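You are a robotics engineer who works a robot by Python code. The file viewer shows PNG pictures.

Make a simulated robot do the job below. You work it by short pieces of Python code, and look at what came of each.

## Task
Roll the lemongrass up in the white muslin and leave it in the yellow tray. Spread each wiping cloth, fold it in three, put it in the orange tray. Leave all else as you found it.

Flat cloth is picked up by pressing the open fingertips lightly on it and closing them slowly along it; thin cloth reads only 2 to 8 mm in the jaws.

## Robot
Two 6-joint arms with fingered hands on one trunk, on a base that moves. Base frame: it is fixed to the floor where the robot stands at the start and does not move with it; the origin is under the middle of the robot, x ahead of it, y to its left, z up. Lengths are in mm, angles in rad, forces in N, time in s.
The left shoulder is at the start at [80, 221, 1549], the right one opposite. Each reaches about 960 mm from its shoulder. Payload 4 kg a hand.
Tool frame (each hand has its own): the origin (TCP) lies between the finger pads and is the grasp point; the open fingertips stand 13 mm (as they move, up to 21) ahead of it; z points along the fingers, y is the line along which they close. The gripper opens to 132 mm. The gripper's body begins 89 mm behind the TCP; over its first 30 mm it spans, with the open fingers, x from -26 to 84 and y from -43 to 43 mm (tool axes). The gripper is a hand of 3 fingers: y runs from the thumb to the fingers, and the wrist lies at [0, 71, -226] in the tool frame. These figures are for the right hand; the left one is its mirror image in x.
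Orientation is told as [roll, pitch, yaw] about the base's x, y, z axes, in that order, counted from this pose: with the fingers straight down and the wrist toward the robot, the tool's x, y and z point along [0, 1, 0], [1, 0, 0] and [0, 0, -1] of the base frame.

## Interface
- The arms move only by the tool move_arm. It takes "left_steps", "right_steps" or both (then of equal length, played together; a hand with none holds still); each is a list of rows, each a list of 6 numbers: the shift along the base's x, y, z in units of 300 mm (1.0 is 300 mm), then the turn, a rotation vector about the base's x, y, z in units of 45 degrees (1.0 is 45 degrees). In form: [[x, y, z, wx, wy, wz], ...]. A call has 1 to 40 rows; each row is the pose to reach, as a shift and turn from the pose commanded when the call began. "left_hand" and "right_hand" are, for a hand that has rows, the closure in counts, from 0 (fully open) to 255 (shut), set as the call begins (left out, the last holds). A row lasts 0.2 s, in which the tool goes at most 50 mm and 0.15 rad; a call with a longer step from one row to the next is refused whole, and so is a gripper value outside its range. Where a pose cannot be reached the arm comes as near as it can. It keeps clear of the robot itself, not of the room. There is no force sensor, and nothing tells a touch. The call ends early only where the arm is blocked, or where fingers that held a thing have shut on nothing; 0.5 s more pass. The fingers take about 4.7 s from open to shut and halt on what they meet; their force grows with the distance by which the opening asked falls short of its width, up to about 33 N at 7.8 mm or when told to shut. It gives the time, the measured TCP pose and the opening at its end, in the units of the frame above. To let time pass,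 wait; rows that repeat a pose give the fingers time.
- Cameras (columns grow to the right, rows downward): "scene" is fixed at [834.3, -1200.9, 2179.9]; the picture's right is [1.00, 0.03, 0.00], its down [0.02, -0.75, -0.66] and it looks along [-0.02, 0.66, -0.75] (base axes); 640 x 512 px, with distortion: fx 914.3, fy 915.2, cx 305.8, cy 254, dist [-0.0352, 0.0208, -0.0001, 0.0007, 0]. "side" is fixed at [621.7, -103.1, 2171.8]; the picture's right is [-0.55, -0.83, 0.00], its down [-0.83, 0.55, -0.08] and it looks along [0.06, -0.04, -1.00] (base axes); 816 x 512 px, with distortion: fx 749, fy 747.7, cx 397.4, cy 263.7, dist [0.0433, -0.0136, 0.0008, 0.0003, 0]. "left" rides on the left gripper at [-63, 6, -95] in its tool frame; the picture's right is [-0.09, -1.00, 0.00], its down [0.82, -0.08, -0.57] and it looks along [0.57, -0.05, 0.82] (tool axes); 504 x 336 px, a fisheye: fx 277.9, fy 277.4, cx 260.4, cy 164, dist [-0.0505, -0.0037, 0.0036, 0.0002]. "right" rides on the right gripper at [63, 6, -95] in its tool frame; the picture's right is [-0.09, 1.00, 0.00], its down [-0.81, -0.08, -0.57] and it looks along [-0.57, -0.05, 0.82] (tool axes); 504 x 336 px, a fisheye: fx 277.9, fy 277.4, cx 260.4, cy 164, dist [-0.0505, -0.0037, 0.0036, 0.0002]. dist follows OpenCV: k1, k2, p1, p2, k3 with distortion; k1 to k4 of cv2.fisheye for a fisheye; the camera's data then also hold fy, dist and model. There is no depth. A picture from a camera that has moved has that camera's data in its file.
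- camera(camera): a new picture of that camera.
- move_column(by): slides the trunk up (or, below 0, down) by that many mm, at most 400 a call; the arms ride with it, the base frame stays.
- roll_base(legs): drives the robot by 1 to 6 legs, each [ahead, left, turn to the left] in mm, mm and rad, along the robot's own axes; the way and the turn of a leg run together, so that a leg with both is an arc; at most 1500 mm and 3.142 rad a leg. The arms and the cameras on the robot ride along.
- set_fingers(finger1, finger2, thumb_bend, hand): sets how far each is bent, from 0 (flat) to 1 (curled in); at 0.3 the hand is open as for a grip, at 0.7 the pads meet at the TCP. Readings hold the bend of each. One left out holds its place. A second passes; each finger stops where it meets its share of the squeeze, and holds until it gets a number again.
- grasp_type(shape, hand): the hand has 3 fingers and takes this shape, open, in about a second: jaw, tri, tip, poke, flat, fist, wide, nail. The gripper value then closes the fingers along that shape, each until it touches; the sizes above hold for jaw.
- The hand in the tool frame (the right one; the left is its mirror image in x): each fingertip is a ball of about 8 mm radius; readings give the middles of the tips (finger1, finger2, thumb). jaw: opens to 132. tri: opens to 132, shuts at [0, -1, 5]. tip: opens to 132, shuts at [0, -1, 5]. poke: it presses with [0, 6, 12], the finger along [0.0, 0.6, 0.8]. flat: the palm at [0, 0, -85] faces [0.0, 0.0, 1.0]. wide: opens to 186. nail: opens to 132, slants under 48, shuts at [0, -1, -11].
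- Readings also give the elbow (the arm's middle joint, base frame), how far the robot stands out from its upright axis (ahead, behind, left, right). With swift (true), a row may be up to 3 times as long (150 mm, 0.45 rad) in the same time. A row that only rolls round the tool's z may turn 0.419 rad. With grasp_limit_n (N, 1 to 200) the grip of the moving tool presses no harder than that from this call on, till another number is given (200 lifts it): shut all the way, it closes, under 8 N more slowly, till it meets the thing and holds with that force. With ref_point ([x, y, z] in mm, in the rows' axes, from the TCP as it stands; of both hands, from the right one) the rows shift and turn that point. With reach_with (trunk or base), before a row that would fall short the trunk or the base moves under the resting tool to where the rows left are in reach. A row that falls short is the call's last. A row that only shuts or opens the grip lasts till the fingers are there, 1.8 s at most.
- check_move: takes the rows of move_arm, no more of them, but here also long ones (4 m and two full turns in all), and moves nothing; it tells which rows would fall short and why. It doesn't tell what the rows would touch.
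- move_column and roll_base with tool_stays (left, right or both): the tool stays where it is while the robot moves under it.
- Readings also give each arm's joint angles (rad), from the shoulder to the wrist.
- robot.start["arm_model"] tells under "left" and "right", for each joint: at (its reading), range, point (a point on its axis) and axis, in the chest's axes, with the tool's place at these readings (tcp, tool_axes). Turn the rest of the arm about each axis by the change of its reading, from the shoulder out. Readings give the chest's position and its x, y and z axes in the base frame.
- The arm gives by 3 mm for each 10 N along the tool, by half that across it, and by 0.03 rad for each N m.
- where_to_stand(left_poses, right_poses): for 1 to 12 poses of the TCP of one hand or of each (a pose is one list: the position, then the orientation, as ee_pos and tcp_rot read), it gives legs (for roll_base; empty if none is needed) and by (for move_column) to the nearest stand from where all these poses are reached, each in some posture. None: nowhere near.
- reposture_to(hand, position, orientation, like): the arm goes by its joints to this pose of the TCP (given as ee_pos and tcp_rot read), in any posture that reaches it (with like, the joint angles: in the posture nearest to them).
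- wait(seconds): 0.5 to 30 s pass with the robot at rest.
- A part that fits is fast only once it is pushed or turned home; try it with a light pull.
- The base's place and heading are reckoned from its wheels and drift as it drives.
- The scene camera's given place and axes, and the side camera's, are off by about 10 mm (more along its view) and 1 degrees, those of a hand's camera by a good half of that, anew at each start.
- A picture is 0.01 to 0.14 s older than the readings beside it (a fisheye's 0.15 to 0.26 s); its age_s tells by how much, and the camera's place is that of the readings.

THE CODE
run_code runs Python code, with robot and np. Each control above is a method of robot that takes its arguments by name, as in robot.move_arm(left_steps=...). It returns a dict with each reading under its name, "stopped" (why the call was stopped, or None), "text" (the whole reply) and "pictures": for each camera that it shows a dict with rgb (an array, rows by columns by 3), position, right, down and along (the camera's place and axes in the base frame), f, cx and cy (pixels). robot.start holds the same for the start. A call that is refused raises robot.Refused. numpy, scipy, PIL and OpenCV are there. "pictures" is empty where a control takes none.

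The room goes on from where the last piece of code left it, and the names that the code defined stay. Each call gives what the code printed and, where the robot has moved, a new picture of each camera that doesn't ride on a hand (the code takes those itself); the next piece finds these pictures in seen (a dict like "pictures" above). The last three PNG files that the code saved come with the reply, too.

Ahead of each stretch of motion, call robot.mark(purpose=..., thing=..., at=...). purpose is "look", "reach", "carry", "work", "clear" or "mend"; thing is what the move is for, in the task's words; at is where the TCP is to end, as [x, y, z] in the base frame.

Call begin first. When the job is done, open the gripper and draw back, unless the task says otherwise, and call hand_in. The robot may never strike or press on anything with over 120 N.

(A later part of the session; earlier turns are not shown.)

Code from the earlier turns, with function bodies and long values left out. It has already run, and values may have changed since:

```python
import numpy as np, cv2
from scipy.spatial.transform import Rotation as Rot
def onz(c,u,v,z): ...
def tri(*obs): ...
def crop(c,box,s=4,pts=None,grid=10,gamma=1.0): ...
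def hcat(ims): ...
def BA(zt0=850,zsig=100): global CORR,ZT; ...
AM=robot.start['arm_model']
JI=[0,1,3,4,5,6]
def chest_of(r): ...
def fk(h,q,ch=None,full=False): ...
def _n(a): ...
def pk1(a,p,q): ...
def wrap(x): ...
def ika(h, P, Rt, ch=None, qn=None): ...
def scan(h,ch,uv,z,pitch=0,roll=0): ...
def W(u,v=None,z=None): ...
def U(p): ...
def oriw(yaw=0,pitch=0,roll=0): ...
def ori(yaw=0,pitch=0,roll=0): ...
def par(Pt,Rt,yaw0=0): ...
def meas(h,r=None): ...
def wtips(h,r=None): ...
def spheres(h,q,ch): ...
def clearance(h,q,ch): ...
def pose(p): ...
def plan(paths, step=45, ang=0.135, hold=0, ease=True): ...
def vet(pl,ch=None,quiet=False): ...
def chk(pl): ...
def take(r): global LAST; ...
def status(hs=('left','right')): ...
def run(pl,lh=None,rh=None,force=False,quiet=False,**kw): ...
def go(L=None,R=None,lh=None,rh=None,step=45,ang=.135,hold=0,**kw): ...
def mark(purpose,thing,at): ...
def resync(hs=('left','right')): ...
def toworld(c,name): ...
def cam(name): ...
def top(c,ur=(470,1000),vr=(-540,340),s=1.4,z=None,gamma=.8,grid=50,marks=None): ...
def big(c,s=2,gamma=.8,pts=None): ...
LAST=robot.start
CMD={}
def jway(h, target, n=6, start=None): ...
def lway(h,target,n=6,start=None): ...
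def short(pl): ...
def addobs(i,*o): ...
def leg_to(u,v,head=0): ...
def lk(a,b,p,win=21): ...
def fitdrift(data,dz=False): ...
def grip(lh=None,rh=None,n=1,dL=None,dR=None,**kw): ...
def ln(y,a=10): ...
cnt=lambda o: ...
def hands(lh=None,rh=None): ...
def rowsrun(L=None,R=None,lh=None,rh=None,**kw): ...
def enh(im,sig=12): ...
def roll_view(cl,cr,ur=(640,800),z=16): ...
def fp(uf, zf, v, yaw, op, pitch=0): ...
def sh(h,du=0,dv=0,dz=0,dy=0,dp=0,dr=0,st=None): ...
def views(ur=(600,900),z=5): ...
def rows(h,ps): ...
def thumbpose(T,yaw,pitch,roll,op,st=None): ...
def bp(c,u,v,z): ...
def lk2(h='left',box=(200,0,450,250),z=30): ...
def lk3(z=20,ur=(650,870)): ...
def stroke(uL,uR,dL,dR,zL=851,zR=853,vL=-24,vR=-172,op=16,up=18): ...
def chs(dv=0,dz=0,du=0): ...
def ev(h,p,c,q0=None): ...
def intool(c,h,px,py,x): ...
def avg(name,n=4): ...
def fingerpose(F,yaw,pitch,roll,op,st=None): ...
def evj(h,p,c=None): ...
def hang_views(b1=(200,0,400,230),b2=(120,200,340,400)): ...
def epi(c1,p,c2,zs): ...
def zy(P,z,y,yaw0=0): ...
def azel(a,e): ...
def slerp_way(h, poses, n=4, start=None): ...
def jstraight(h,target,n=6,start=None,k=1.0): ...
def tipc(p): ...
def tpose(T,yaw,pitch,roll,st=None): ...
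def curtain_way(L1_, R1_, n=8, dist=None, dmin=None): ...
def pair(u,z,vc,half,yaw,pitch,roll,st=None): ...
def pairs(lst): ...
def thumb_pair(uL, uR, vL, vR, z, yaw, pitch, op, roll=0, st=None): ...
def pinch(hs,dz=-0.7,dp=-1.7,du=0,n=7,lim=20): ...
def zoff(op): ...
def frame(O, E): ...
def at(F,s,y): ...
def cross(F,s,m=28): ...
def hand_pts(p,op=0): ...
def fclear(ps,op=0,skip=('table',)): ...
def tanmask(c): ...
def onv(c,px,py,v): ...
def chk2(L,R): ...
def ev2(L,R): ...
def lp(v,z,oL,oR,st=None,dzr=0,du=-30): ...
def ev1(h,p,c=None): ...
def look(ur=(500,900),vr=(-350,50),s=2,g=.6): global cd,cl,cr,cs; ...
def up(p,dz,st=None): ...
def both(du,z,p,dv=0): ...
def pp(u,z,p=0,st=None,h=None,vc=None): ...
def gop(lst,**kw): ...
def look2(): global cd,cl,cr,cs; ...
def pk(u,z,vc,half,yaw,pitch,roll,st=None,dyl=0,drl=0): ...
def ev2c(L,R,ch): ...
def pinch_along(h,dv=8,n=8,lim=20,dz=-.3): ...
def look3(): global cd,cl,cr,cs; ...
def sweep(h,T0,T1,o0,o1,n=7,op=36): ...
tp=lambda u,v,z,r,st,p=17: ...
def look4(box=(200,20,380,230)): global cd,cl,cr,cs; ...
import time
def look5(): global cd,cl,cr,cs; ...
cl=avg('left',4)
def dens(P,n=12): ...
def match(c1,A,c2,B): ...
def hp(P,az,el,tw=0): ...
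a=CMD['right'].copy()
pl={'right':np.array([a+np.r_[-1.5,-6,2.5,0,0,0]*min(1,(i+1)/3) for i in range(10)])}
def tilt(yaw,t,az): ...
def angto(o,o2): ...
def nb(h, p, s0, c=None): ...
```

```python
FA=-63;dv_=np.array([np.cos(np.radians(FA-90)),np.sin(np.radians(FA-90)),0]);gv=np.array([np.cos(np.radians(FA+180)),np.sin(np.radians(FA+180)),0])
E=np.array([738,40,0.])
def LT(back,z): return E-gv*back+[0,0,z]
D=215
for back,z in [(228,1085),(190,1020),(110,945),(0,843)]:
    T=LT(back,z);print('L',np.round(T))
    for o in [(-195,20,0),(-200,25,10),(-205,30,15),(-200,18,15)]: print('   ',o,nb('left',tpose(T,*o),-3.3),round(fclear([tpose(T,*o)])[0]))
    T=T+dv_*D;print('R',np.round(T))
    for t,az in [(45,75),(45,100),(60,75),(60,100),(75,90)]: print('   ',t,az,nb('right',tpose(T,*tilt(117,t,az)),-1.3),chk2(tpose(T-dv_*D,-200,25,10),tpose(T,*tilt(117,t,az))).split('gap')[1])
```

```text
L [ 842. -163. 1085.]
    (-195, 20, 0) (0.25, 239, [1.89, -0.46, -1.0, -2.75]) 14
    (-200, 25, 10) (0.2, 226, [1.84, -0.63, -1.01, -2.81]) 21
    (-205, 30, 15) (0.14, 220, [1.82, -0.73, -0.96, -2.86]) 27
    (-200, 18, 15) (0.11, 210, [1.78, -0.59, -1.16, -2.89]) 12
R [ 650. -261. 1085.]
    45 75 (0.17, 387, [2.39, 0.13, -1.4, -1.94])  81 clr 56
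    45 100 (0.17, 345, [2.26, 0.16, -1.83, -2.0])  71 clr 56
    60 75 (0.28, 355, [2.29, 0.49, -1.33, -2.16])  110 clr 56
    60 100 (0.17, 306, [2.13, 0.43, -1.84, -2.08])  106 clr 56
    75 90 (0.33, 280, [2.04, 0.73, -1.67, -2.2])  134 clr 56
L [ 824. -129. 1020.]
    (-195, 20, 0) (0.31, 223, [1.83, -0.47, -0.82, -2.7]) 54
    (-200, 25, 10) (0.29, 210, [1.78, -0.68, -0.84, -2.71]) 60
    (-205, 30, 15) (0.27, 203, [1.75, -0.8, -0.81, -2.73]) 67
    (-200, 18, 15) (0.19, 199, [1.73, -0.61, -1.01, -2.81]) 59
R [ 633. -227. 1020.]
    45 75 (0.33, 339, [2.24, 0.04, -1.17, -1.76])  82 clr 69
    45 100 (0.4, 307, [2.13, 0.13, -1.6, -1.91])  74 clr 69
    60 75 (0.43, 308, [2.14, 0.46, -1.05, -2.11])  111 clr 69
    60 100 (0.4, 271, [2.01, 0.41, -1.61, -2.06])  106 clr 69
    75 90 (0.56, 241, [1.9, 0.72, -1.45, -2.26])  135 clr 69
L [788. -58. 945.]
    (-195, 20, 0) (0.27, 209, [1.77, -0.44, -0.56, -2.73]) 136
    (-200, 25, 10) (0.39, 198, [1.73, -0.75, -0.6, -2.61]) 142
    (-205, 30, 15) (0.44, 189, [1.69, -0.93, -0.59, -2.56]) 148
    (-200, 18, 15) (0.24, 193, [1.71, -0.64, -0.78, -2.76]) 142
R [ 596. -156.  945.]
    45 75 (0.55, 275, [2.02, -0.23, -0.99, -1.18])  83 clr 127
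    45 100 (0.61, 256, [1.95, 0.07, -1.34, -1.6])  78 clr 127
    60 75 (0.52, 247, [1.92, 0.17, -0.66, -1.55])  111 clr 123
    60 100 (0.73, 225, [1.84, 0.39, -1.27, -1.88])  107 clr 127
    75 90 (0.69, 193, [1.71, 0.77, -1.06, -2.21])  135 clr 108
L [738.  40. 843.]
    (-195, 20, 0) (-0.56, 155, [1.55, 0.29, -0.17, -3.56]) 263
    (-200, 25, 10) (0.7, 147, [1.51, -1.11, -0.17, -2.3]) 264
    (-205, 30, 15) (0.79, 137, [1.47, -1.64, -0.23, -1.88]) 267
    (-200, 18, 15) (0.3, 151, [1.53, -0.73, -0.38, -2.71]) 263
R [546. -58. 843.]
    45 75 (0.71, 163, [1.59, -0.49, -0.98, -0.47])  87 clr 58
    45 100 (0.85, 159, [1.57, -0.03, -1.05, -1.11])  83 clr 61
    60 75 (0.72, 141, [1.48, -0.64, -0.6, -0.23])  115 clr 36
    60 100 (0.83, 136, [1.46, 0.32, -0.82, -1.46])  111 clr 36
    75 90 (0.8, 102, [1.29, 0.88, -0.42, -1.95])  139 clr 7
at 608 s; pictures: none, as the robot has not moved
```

```python
E=np.array([734,40,0.]);D=210
L1=tpose(LT(222,1088),-203,28,13);R1=tpose(LT(222,1088)+dv_*D,*tilt(117,58,85))
print(nb('left',L1,-3.3),nb('right',R1,-1.3))
for o in [(-215,20,15),(-222,22,20),(-230,22,22),(-215,14,18)]: print(o,nb('left',tpose(LT(0,843),*o),-3.3))
def qn(h,p,s0,c=None):
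    c=c or chest_of(LAST);q=np.array(ika(h,*pose(np.array(p[:6],float)),c,np.array(LAST[h+'_joint angles']))[0])
    if q[5]>0: q[4]+=np.pi if q[4]<0 else -np.pi;q[5]*=-1;q[6]+=np.pi
    q[6]+=2*np.pi*np.round((s0-q[4]-q[6])/(2*np.pi));return q
def jori(h,target,s0,n,mid=None):
    ch=chest_of(LAST);qa=qn(h,CMD[h],s0);qb=qn(h,target,s0);o=[];y=CMD[h][3]
    for a in np.linspace(0,1,n+1)[1:-1]:
        q=qa+(qb-qa)*a
        if mid is not None:q=q+np.array(mid)*np.sin(np.pi*a)
        P,R=fk(h,q,ch);u,_,vt=np.linalg.svd(R);p=par(P,u@vt,y);y=p[3];o.append(tuple(p[3:6]))
    return o+[tuple(target[3:6])]
n=8
oR=jori('right',R1,-1.3,n,mid=[0,0,0,0,0,.7,0]);oL=jori('left',L1,-3.3,n)
TL,TR=tipc(CMD['left']),tipc(CMD['right']);TL1,TR1=tipc(L1),tipc(R1);d0,d1=TL-TR,TL1-TR1
a0,a1=d0/np.linalg.norm(d0),d1/np.linalg.norm(d1);om=np.arccos(a0@a1);wl=[];wr=[]
for i,a in enumerate(np.linspace(0,1,n+1)[1:]):
    d=(np.sin((1-a)*om)*a0+np.sin(a*om)*a1)/np.sin(om)*(197+(D-197)*a**2)
    tr=TR+(TR1-TR)*a+[0,0,18*np.sin(np.pi*a)]
    wl.append(tpose(tr+d,*oL[i]));wr.append(tpose(tr,*oR[i]))
    print(np.round(wl[-1]),np.round(wr[-1]),nb('left',wl[-1],-3.3)[::2],nb('right',wr[-1],-1.3)[::2],chk2(wl[-1],wr[-1]).split('gap')[1])
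pl=plan({'left':wl,'right':wr},step=30,ang=.11);print(vet(pl),short(pl),fclear(pl['left']))
```

```text
(0.16, 231, [1.86, -0.69, -0.99, -2.85]) (0.29, 349, [2.27, 0.43, -1.55, -2.08])
(-215, 20, 15) (-0.5, 156, [1.55, -0.14, -0.31, -3.5])
(-222, 22, 20) (-0.52, 153, [1.54, -0.26, -0.35, -3.52])
(-230, 22, 22) (-0.79, 154, [1.54, -0.1, -0.42, -3.79])
(-215, 14, 18) (-0.44, 156, [1.56, -0.2, -0.48, -3.44])
[ 805.   -9. 1255. -181.   49.   12.] [ 761.  -44. 1062.  124.   75.   61.] (0.14, [2.43, -0.93, -0.85, -2.6]) (0.9, [1.44, -1.82, -1.04, 0.55])  173 clr 145
[ 820.  -25. 1253. -183.   46.   11.] [ 744.  -74. 1073.  113.   72.   45.] (0.18, [2.39, -0.82, -0.91, -2.73]) (0.83, [1.73, -1.44, -1.16, 0.15])  118 clr 160
[ 832.  -41. 1243. -186.   43.   11.] [ 727. -104. 1083.  107.   68.   37.] (0.19, [2.34, -0.75, -0.96, -2.82]) (0.66, [1.91, -1.26, -1.27, -0.04])  95 clr 140
[ 841.  -60. 1226. -189.   39.   11.] [ 710. -134. 1089.  101.   64.   31.] (0.13, [2.27, -0.71, -0.99, -2.87]) (0.53, [2.04, -1.14, -1.39, -0.15])  82 clr 119
[ 846.  -81. 1201. -193.   36.   12.] [ 694. -164. 1093.   95.   57.   26.] (0.11, [2.18, -0.68, -1.01, -2.89]) (0.39, [2.18, -0.98, -1.5, -0.28])  74 clr 99
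[ 847. -104. 1169. -196.   34.   12.] [ 678. -195. 1095.   92.   45.   28.] (0.11, [2.09, -0.67, -1.01, -2.89]) (0.23, [2.34, -0.69, -1.46, -0.57])  75 clr 82
[ 842. -130. 1132. -199.   31.   12.] [ 662. -226. 1094.   98.   27.   41.] (0.12, [1.98, -0.68, -1.0, -2.88]) (0.15, [2.41, -0.14, -1.33, -1.26])  74 clr 75
[ 832. -159. 1092. -203.   28.   13.] [ 647. -257. 1091.  117.    5.   58.] (0.16, [1.86, -0.69, -0.99, -2.85]) (0.29, [2.27, 0.43, -1.55, -2.08])  92 clr 67
left: 20 rows, limit margin(row,joint) (np.float64(0.107), 11, 6), reach 231, dq 0.06, clear 67 palm/shelf, q [-0.75, 0.03, 0.0, 1.86, -0.69, -0.99, -2.85]
right: 20 rows, limit margin(row,joint) (np.float64(0.152), 14, 3), reach 70, dq 0.24, clear 98 wrist/table, q [0.27, -0.43, 0.0, 2.27, 0.43, -1.55, -2.08]
arm-arm 73
True False (np.float64(22.571158187616327), 'shelf')
at 609 s; pictures: scene, side
```

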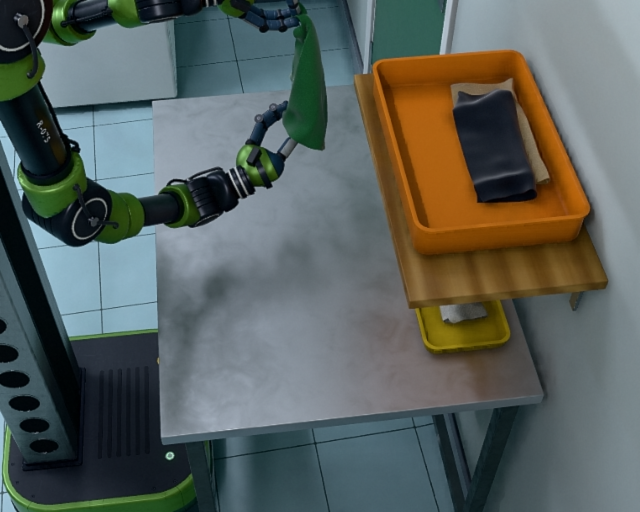

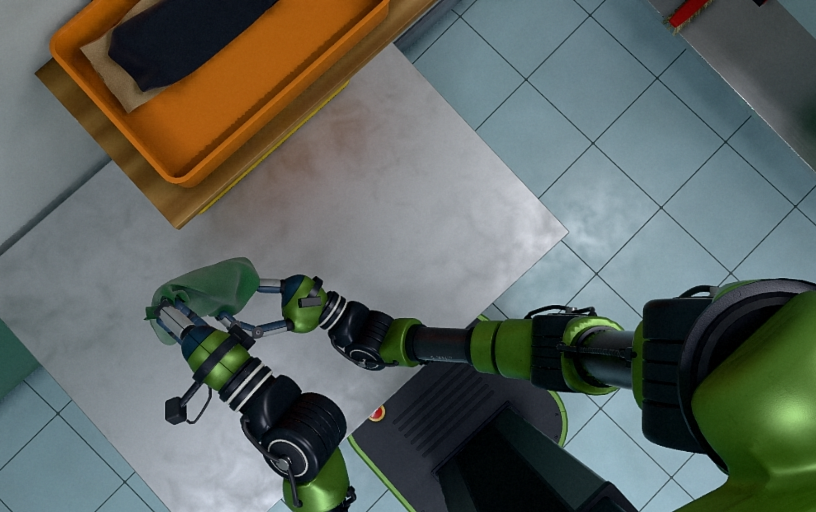

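```python
mark('work','green wiping cloth (spread)',R1);run(pl)
time.sleep(1)
cs=cam('scene');cd=cam('side');cl=cam('left');cr=cam('right')
hcat([crop(cs,(170,100,400,330),4,gamma=.7),crop(cd,(220,130,450,360),4,gamma=.7)]).save('a.png')
big(cr,2,.6).save('b.png');big(cl,2,.6).save('c.png')
```

```text
left: 20 rows, limit margin(row,joint) (np.float64(0.107), 11, 6), reach 231, dq 0.06, clear 67 palm/shelf, q [-0.75, 0.03, 0.0, 1.86, -0.69, -0.99, -2.85]
right: 20 rows, limit margin(row,joint) (np.float64(0.152), 14, 3), reach 70, dq 0.24, clear 98 wrist/table, q [0.27, -0.43, 0.0, 2.27, 0.43, -1.55, -2.08]
arm-arm 73
t 614.4 chest [ 311.4 -135.6 1561.4]
 left at [ 832.8 -159.2 1092.3 -203.1   27.8   12.7] err [ 0.4 -0.3  0.  -0.1 -0.2 -0.3] open 0.0 bend [0.72, 0.71, 0.72] tipz [260.9 251.6 262.1]
 right at [ 645.1 -256.5 1091.3  116.9    5.    57.9] err [-2.2  0.8  0.7 -0.1 -0.   0.1] open 0.0 bend [0.71, 0.71, 0.7] tipz [256.8 267.7 256.5]
at 615 s; pictures: scene, side, a.png, b.png, c.png
```

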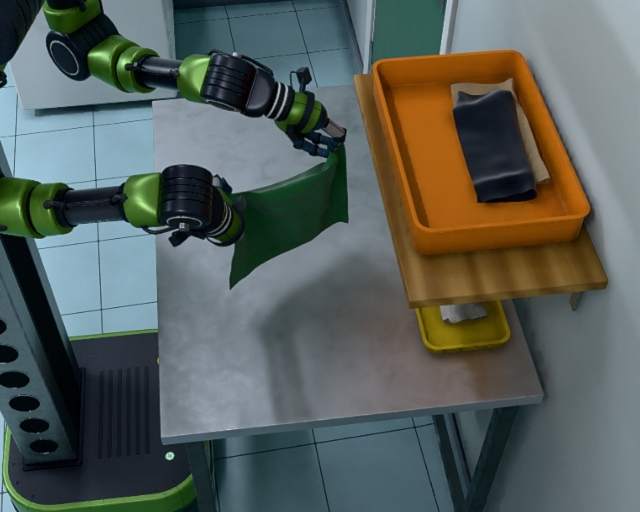

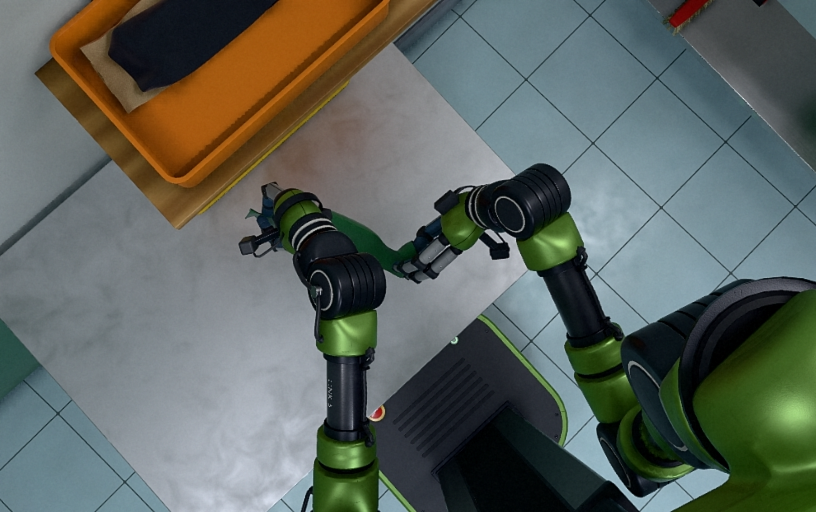

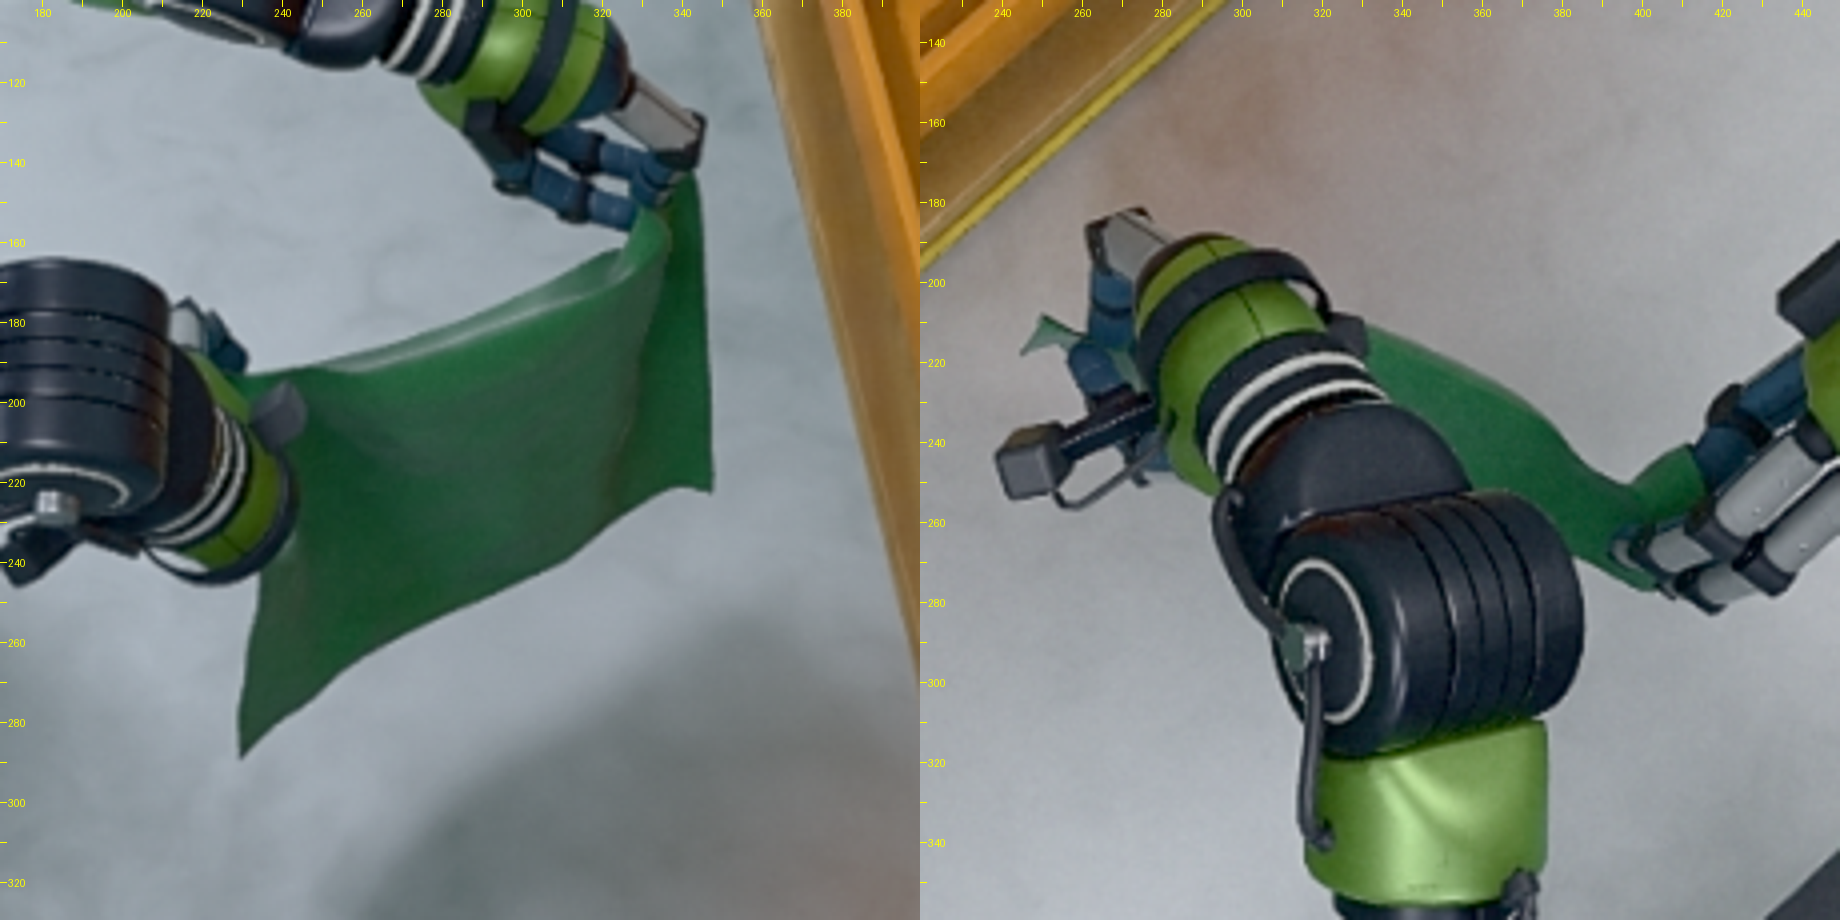

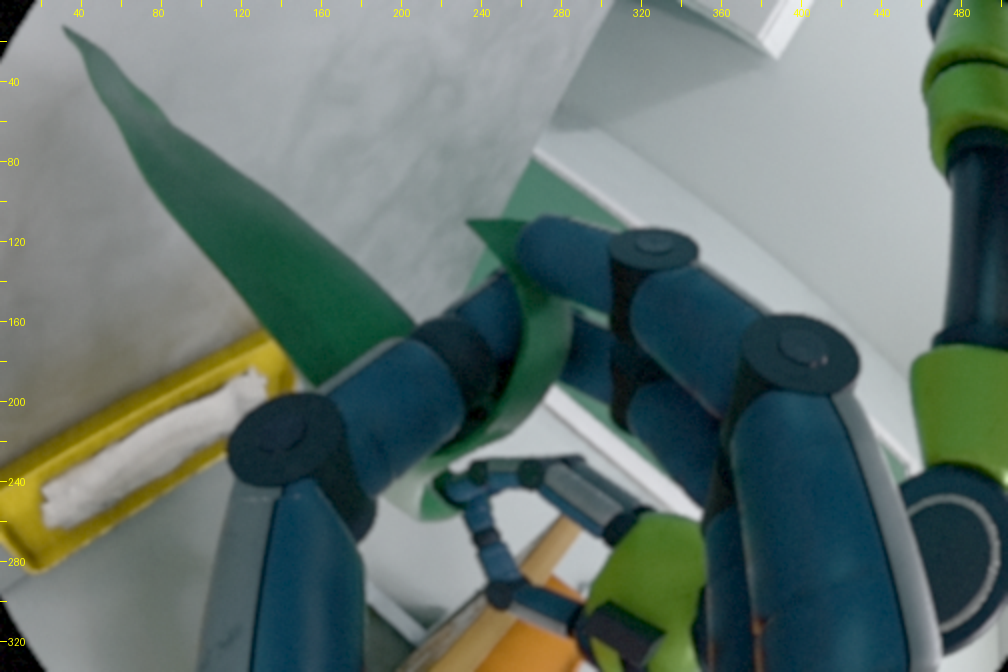

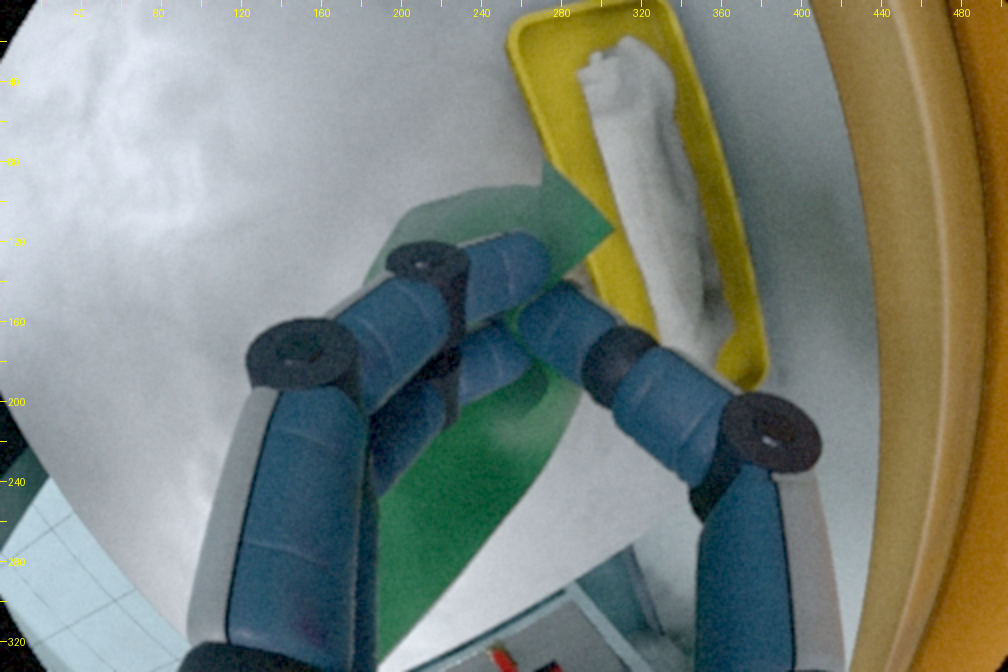

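```python
cs=avg('scene',2);cr=avg('right',2);cl=avg('left',2);cd=avg('side',2)
A_=tri((cs,229.5,289),(cr,32,13));print(A_)
for v in (-130,-150,-170): print(np.round(onv(cs,347.5,222,v)))
print(np.round(tipc(meas('left'))),np.round(tipc(meas('right'))))
hcat([crop(cs,(215,130,365,300),6,gamma=.6),crop(cl,(160,60,330,336),4,gamma=.6)]).save('a.png')
for p in [(325,162),(300,172),(275,184),(250,190),(232,193)]:
    # top edge points, taken on the curtain plane
    o=cs['position'];r=onz(cs,*p,900)-o;nrm=gv;t=((tipc(meas('left'))-o)@nrm)/(r@nrm);print(p,np.round(o+t*r))
```

```text
(array([ 639.3, -305.2,  907.4]), [1.2, 1.2])
[ 879. -130.  858.]
[ 875. -150.  880.]
[ 872. -170.  903.]
[ 835. -158. 1088.] [ 645. -252. 1089.]
(325, 162) [ 827. -162. 1056.]
(300, 172) [ 781. -186. 1061.]
(275, 184) [ 735. -209. 1061.]
(250, 190) [ 691. -232. 1075.]
(232, 193) [ 660. -247. 1088.]
at 615 s; pictures: a.png
```

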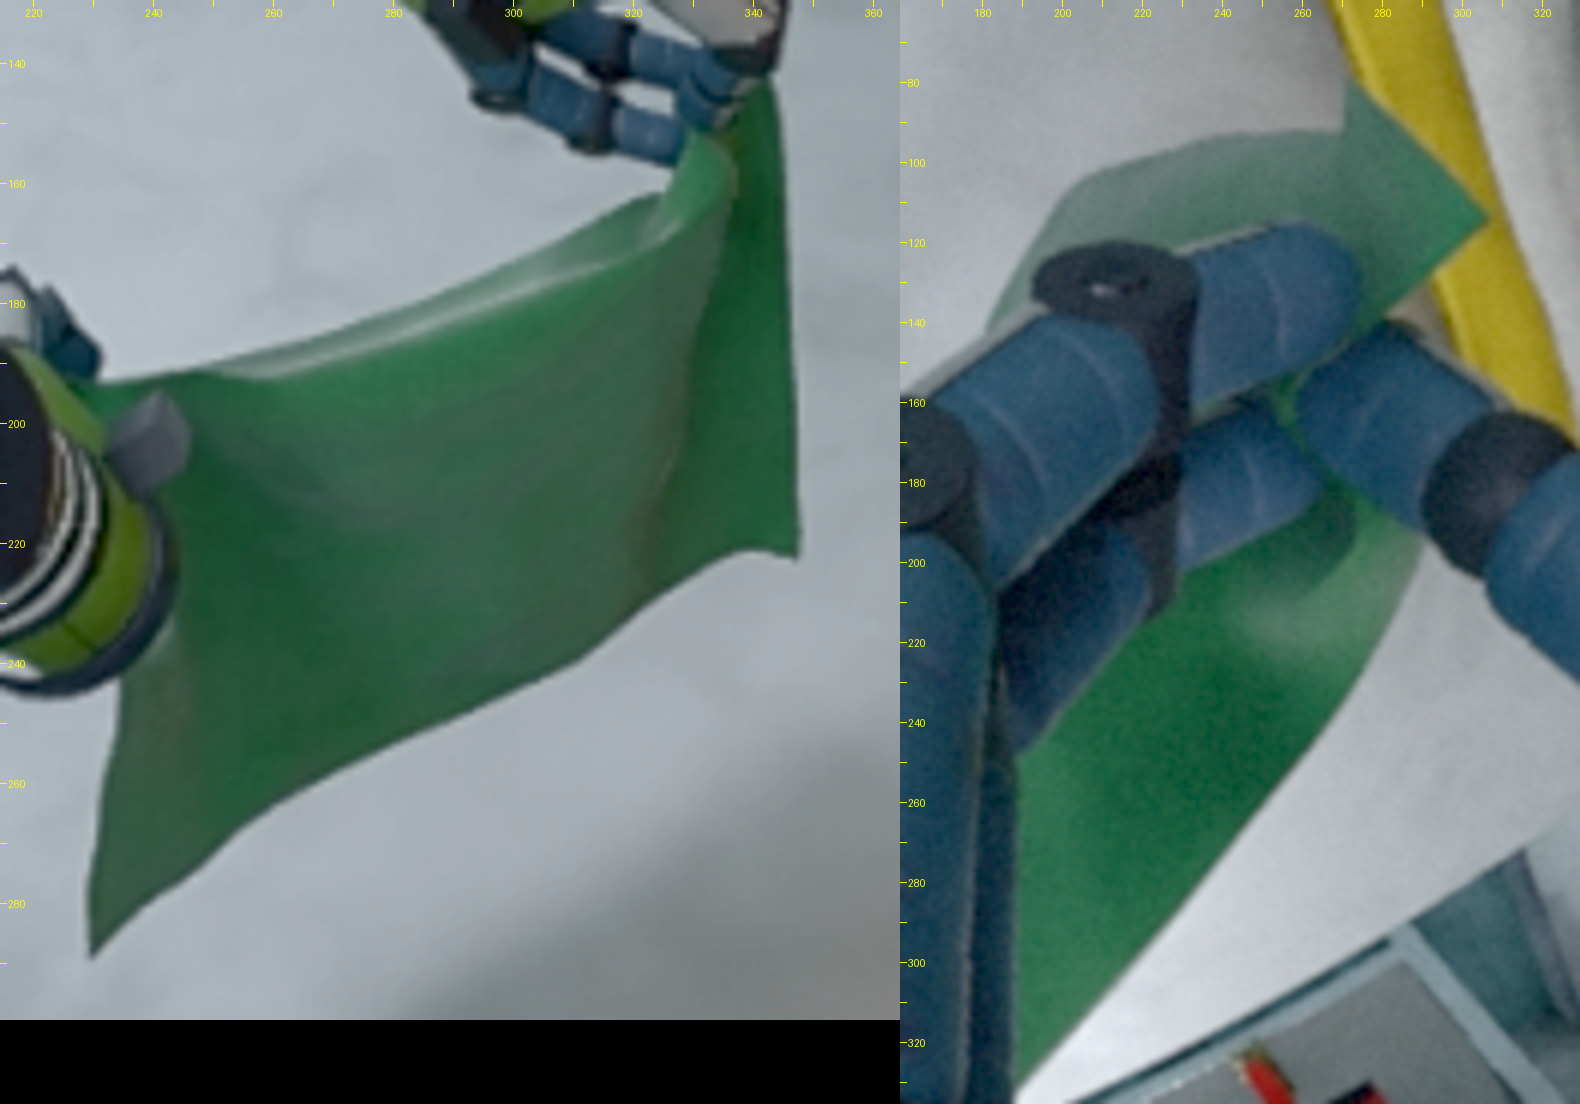

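```python
E=np.array([758,42,0.])
def gp(back,zl,zr,Dd,oL,tr,az,st=None):
    return tpose(LT(back,zl),*oL,st),tpose(LT(back,zr)+dv_*Dd,*tilt(117,tr,az),st)
seq=[gp(196,1045,1030,218,(-203,28,14),58,88),gp(170,1005,988,222,(-203,28,15),57,92),gp(105,936,922,226,(-203,27,17),55,97),gp(35,872,866,229,(-203,25,19),52,102,22),gp(0,848,850,230,(-203,24,20),50,105,16)]
for a,b in seq: print(np.round(a[:6]),np.round(b[:6]),nb('left',a,-3.3),nb('right',b,-1.3),chk2(a,b).split('gap')[1])
pl=plan({'left':[s[0] for s in seq],'right':[s[1] for s in seq]},step=26);print(vet(pl),short(pl),fclear(pl['left']))
print(np.round(hand_pts(seq[-1][0][:6],0)[:,2]-ZT),np.round(hand_pts(seq[-1][1][:6],0)[:,2]-ZT))
```

```text
[ 845. -134. 1049. -203.   28.   14.] [ 653. -236. 1033.  117.    2.   58.] (0.19, 208, [1.77, -0.7, -0.86, -2.82]) (0.47, 296, [2.09, 0.4, -1.41, -2.05])  100 clr 51
[ 833. -111. 1009. -203.   28.   15.] [ 638. -214.  991.  117.   -2.   57.] (0.26, 195, [1.72, -0.76, -0.77, -2.74]) (0.58, 265, [1.99, 0.37, -1.34, -2.0])  98 clr 67
[ 803.  -53.  940. -203.   27.   17.] [ 605. -158.  925.  117.   -7.   55.] (0.38, 174, [1.63, -0.87, -0.61, -2.62]) (0.75, 218, [1.81, 0.28, -1.16, -1.79])  90 clr 123
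[ 772.    9.  876. -203.   25.   19.] [571. -97. 869. 117. -11.  51.] (0.5, 148, [1.52, -1.01, -0.44, -2.5]) (0.82, 170, [1.62, 0.18, -1.05, -1.47])  77 clr 73
[ 756.   40.  852. -203.   24.   20.] [554. -66. 853. 117. -13.  48.] (0.54, 138, [1.47, -1.08, -0.36, -2.46]) (0.87, 153, [1.54, 0.12, -1.06, -1.32])  67 clr 60
left: 15 rows, limit margin(row,joint) (np.float64(0.16), 0, 6), reach 138, dq 0.05, clear 51 palm/shelf, q [-0.39, -0.28, 0.0, 1.47, -1.08, -0.36, -2.46]
right: 15 rows, limit margin(row,joint) (np.float64(0.368), 0, 3), reach 153, dq 0.09, clear 60 palm/table, q [-0.72, -0.28, 0.0, 1.54, 0.12, -1.06, -1.32]
arm-arm 67
True False (np.float64(23.239630534094665), 'shelf')
[28. 18. 30. 86. 58. 69. 58. 39. 50.] [ 21.  33.  37.  30.  98. 102.  26.  66.  70.]
at 615 s; pictures: scene, side
```

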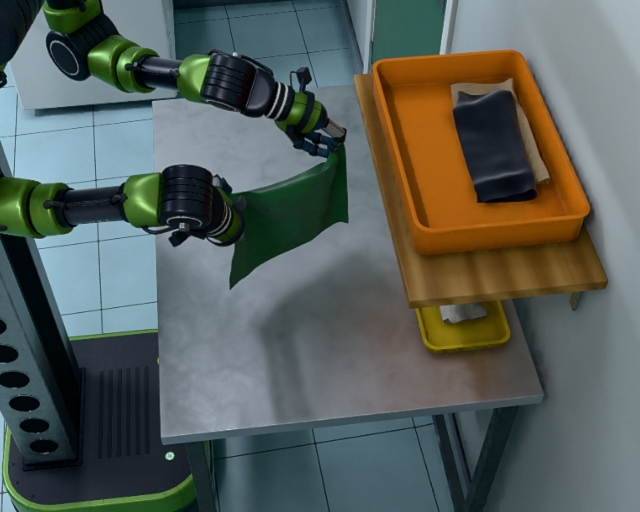

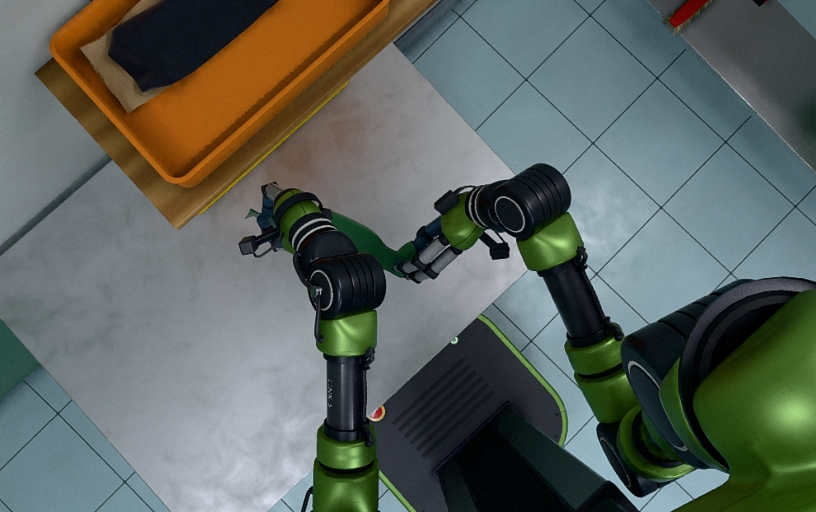

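```python
mark('work','green wiping cloth (spread)',seq[-1][1]);run(pl)
look((500,940),(-330,130),2,.7)
```

```text
left: 15 rows, limit margin(row,joint) (np.float64(0.16), 0, 6), reach 138, dq 0.05, clear 51 palm/shelf, q [-0.39, -0.28, 0.0, 1.47, -1.08, -0.36, -2.46]
right: 15 rows, limit margin(row,joint) (np.float64(0.368), 0, 3), reach 153, dq 0.09, clear 60 palm/table, q [-0.72, -0.28, 0.0, 1.54, 0.12, -1.06, -1.32]
arm-arm 67
t 618.3 chest [ 310.7 -134.3 1561.4]
 left at [ 753.9   40.5  852.  -203.3   23.9   19.6] err [-2.1  0.2 -0.3 -0.3 -0.1 -0.4] open 0.0 bend [0.72, 0.71, 0.72] tipz [22.  10.9 21.1]
 right at [552.2 -63.3 854.3 117.  -12.4  48.5] err [-1.8  2.8  1.1 -0.   0.5  0.2] open 0.0 bend [0.71, 0.71, 0.7] tipz [22.9 26.7 18.9]
at 618 s; pictures: scene, side, a.png, b.png
```

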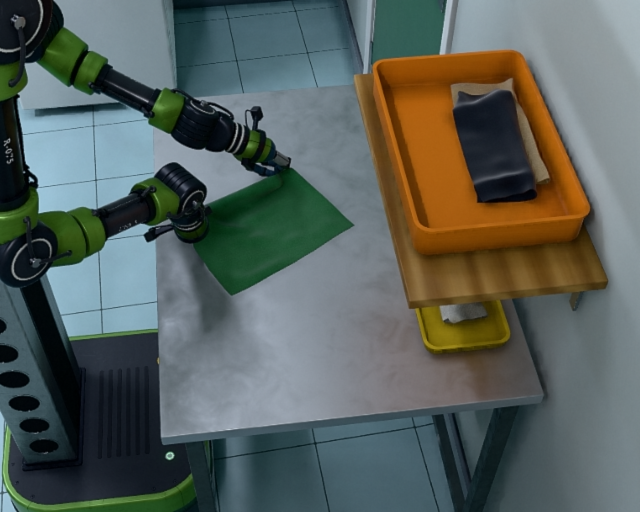

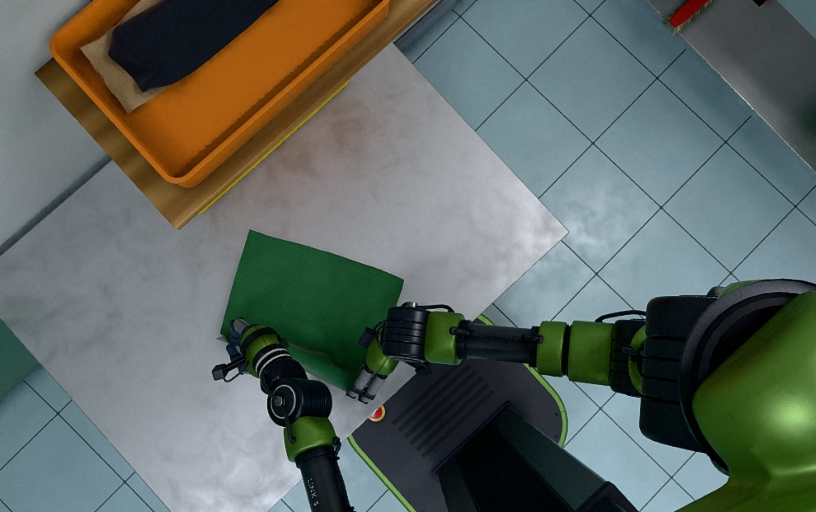

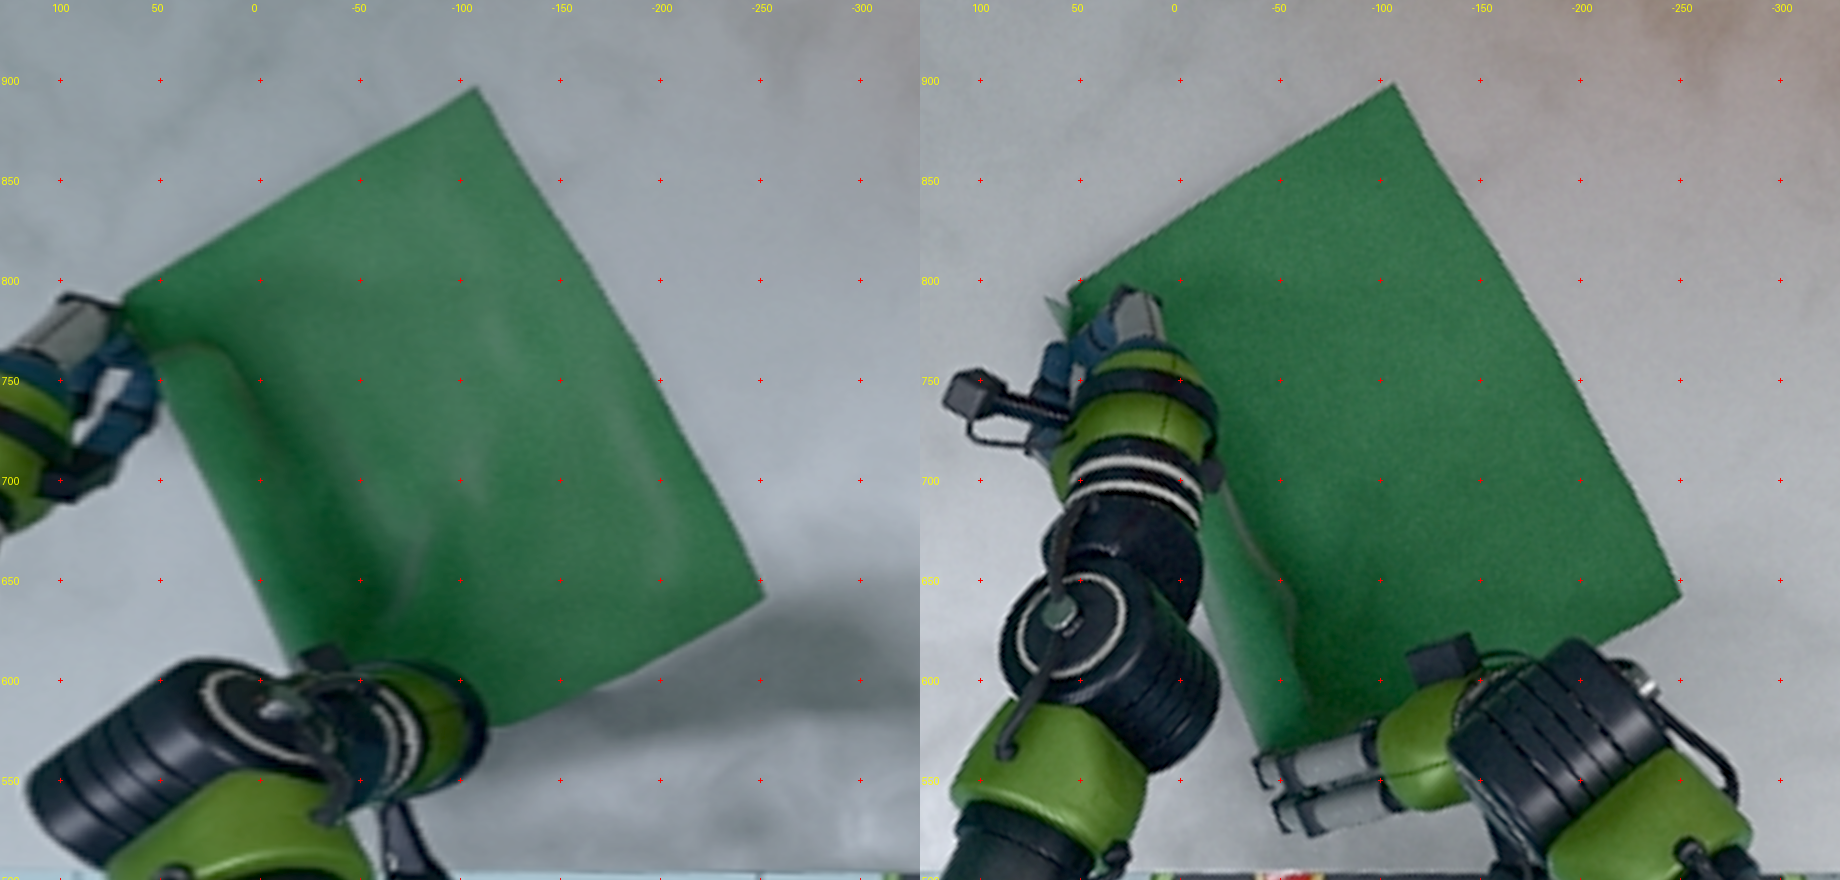

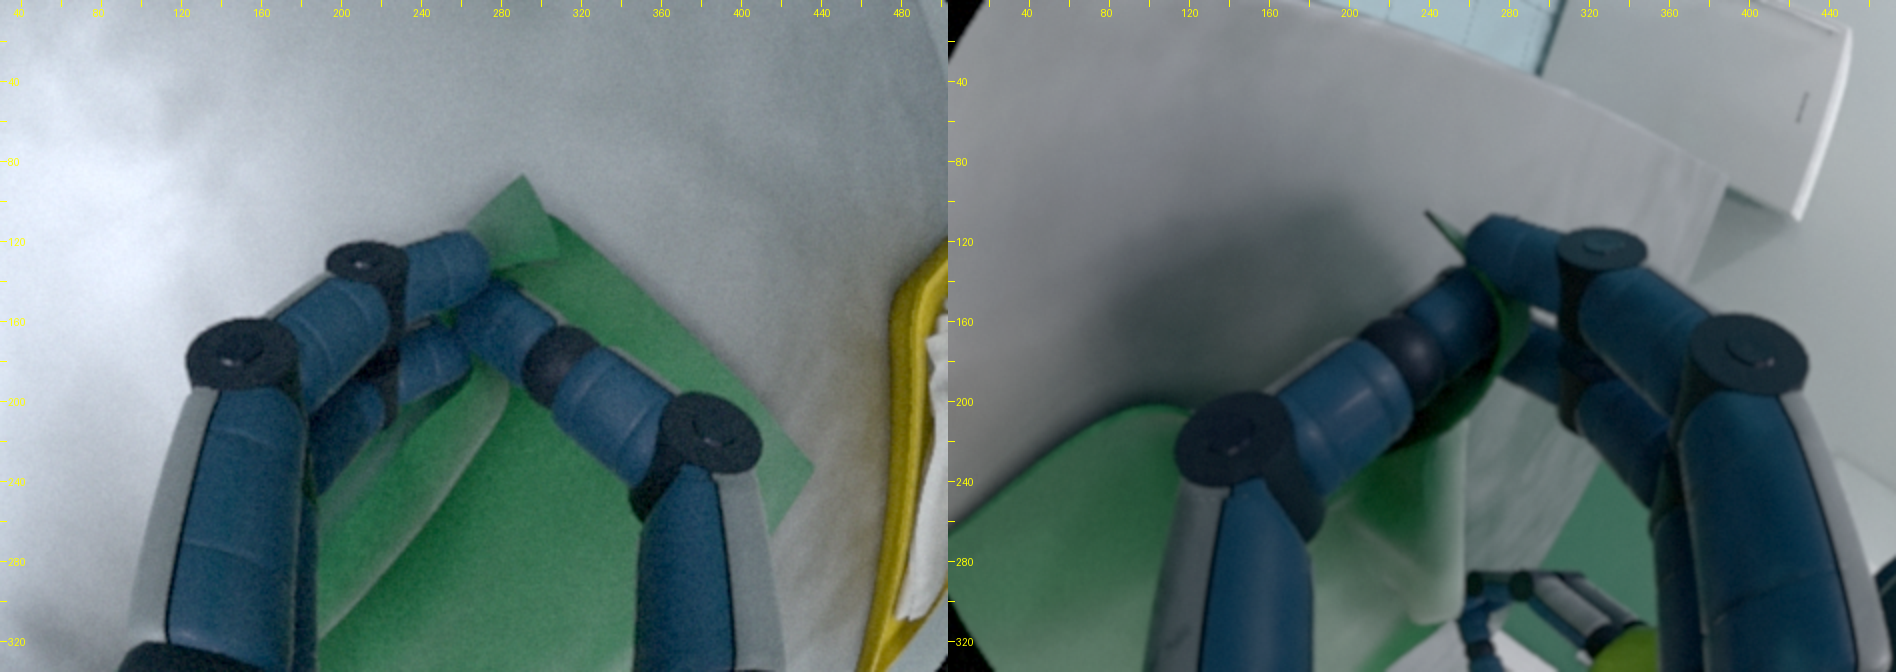

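```python
a,b=gp(-28,845,847,228,(-204,24,22),48,108,10)
print(nb('left',a,-3.3),nb('right',b,-1.3))
pl=plan({'left':[a],'right':[b]},step=10);assert not short(pl);run(pl)
look((500,940),(-330,130),2,.7)
```

```text
(0.48, 141, [1.48, -1.08, -0.32, -2.52]) (0.89, 145, [1.5, 0.09, -1.12, -1.21])
left: 3 rows, limit margin(row,joint) (np.float64(0.482), 2, 6), reach 139, dq 0.02, clear 79 palm/table, q [-0.34, -0.32, 0.0, 1.48, -1.08, -0.32, -2.52]
right: 3 rows, limit margin(row,joint) (np.float64(0.886), 2, 5), reach 145, dq 0.04, clear 60 palm/table, q [-0.82, -0.23, 0.0, 1.5, 0.09, -1.12, -1.21]
arm-arm 55
t 619.5 chest [ 310.8 -134.4 1561.4]
 left at [ 741.3   65.7  849.3 -203.9   24.    21.9] err [-2.1  0.6  0.1  0.1 -0.  -0.1] open 0.0 bend [0.72, 0.71, 0.72] tipz [19.8  8.  18.3]
 right at [541.2 -37.7 851.4 116.9 -14.4  45.9] err [-2.1  2.4  1.1 -0.1  0.4  0.2] open 0.0 bend [0.71, 0.71, 0.7] tipz [20.4 23.  15.9]
at 620 s; pictures: scene, side, a.png, b.png
```

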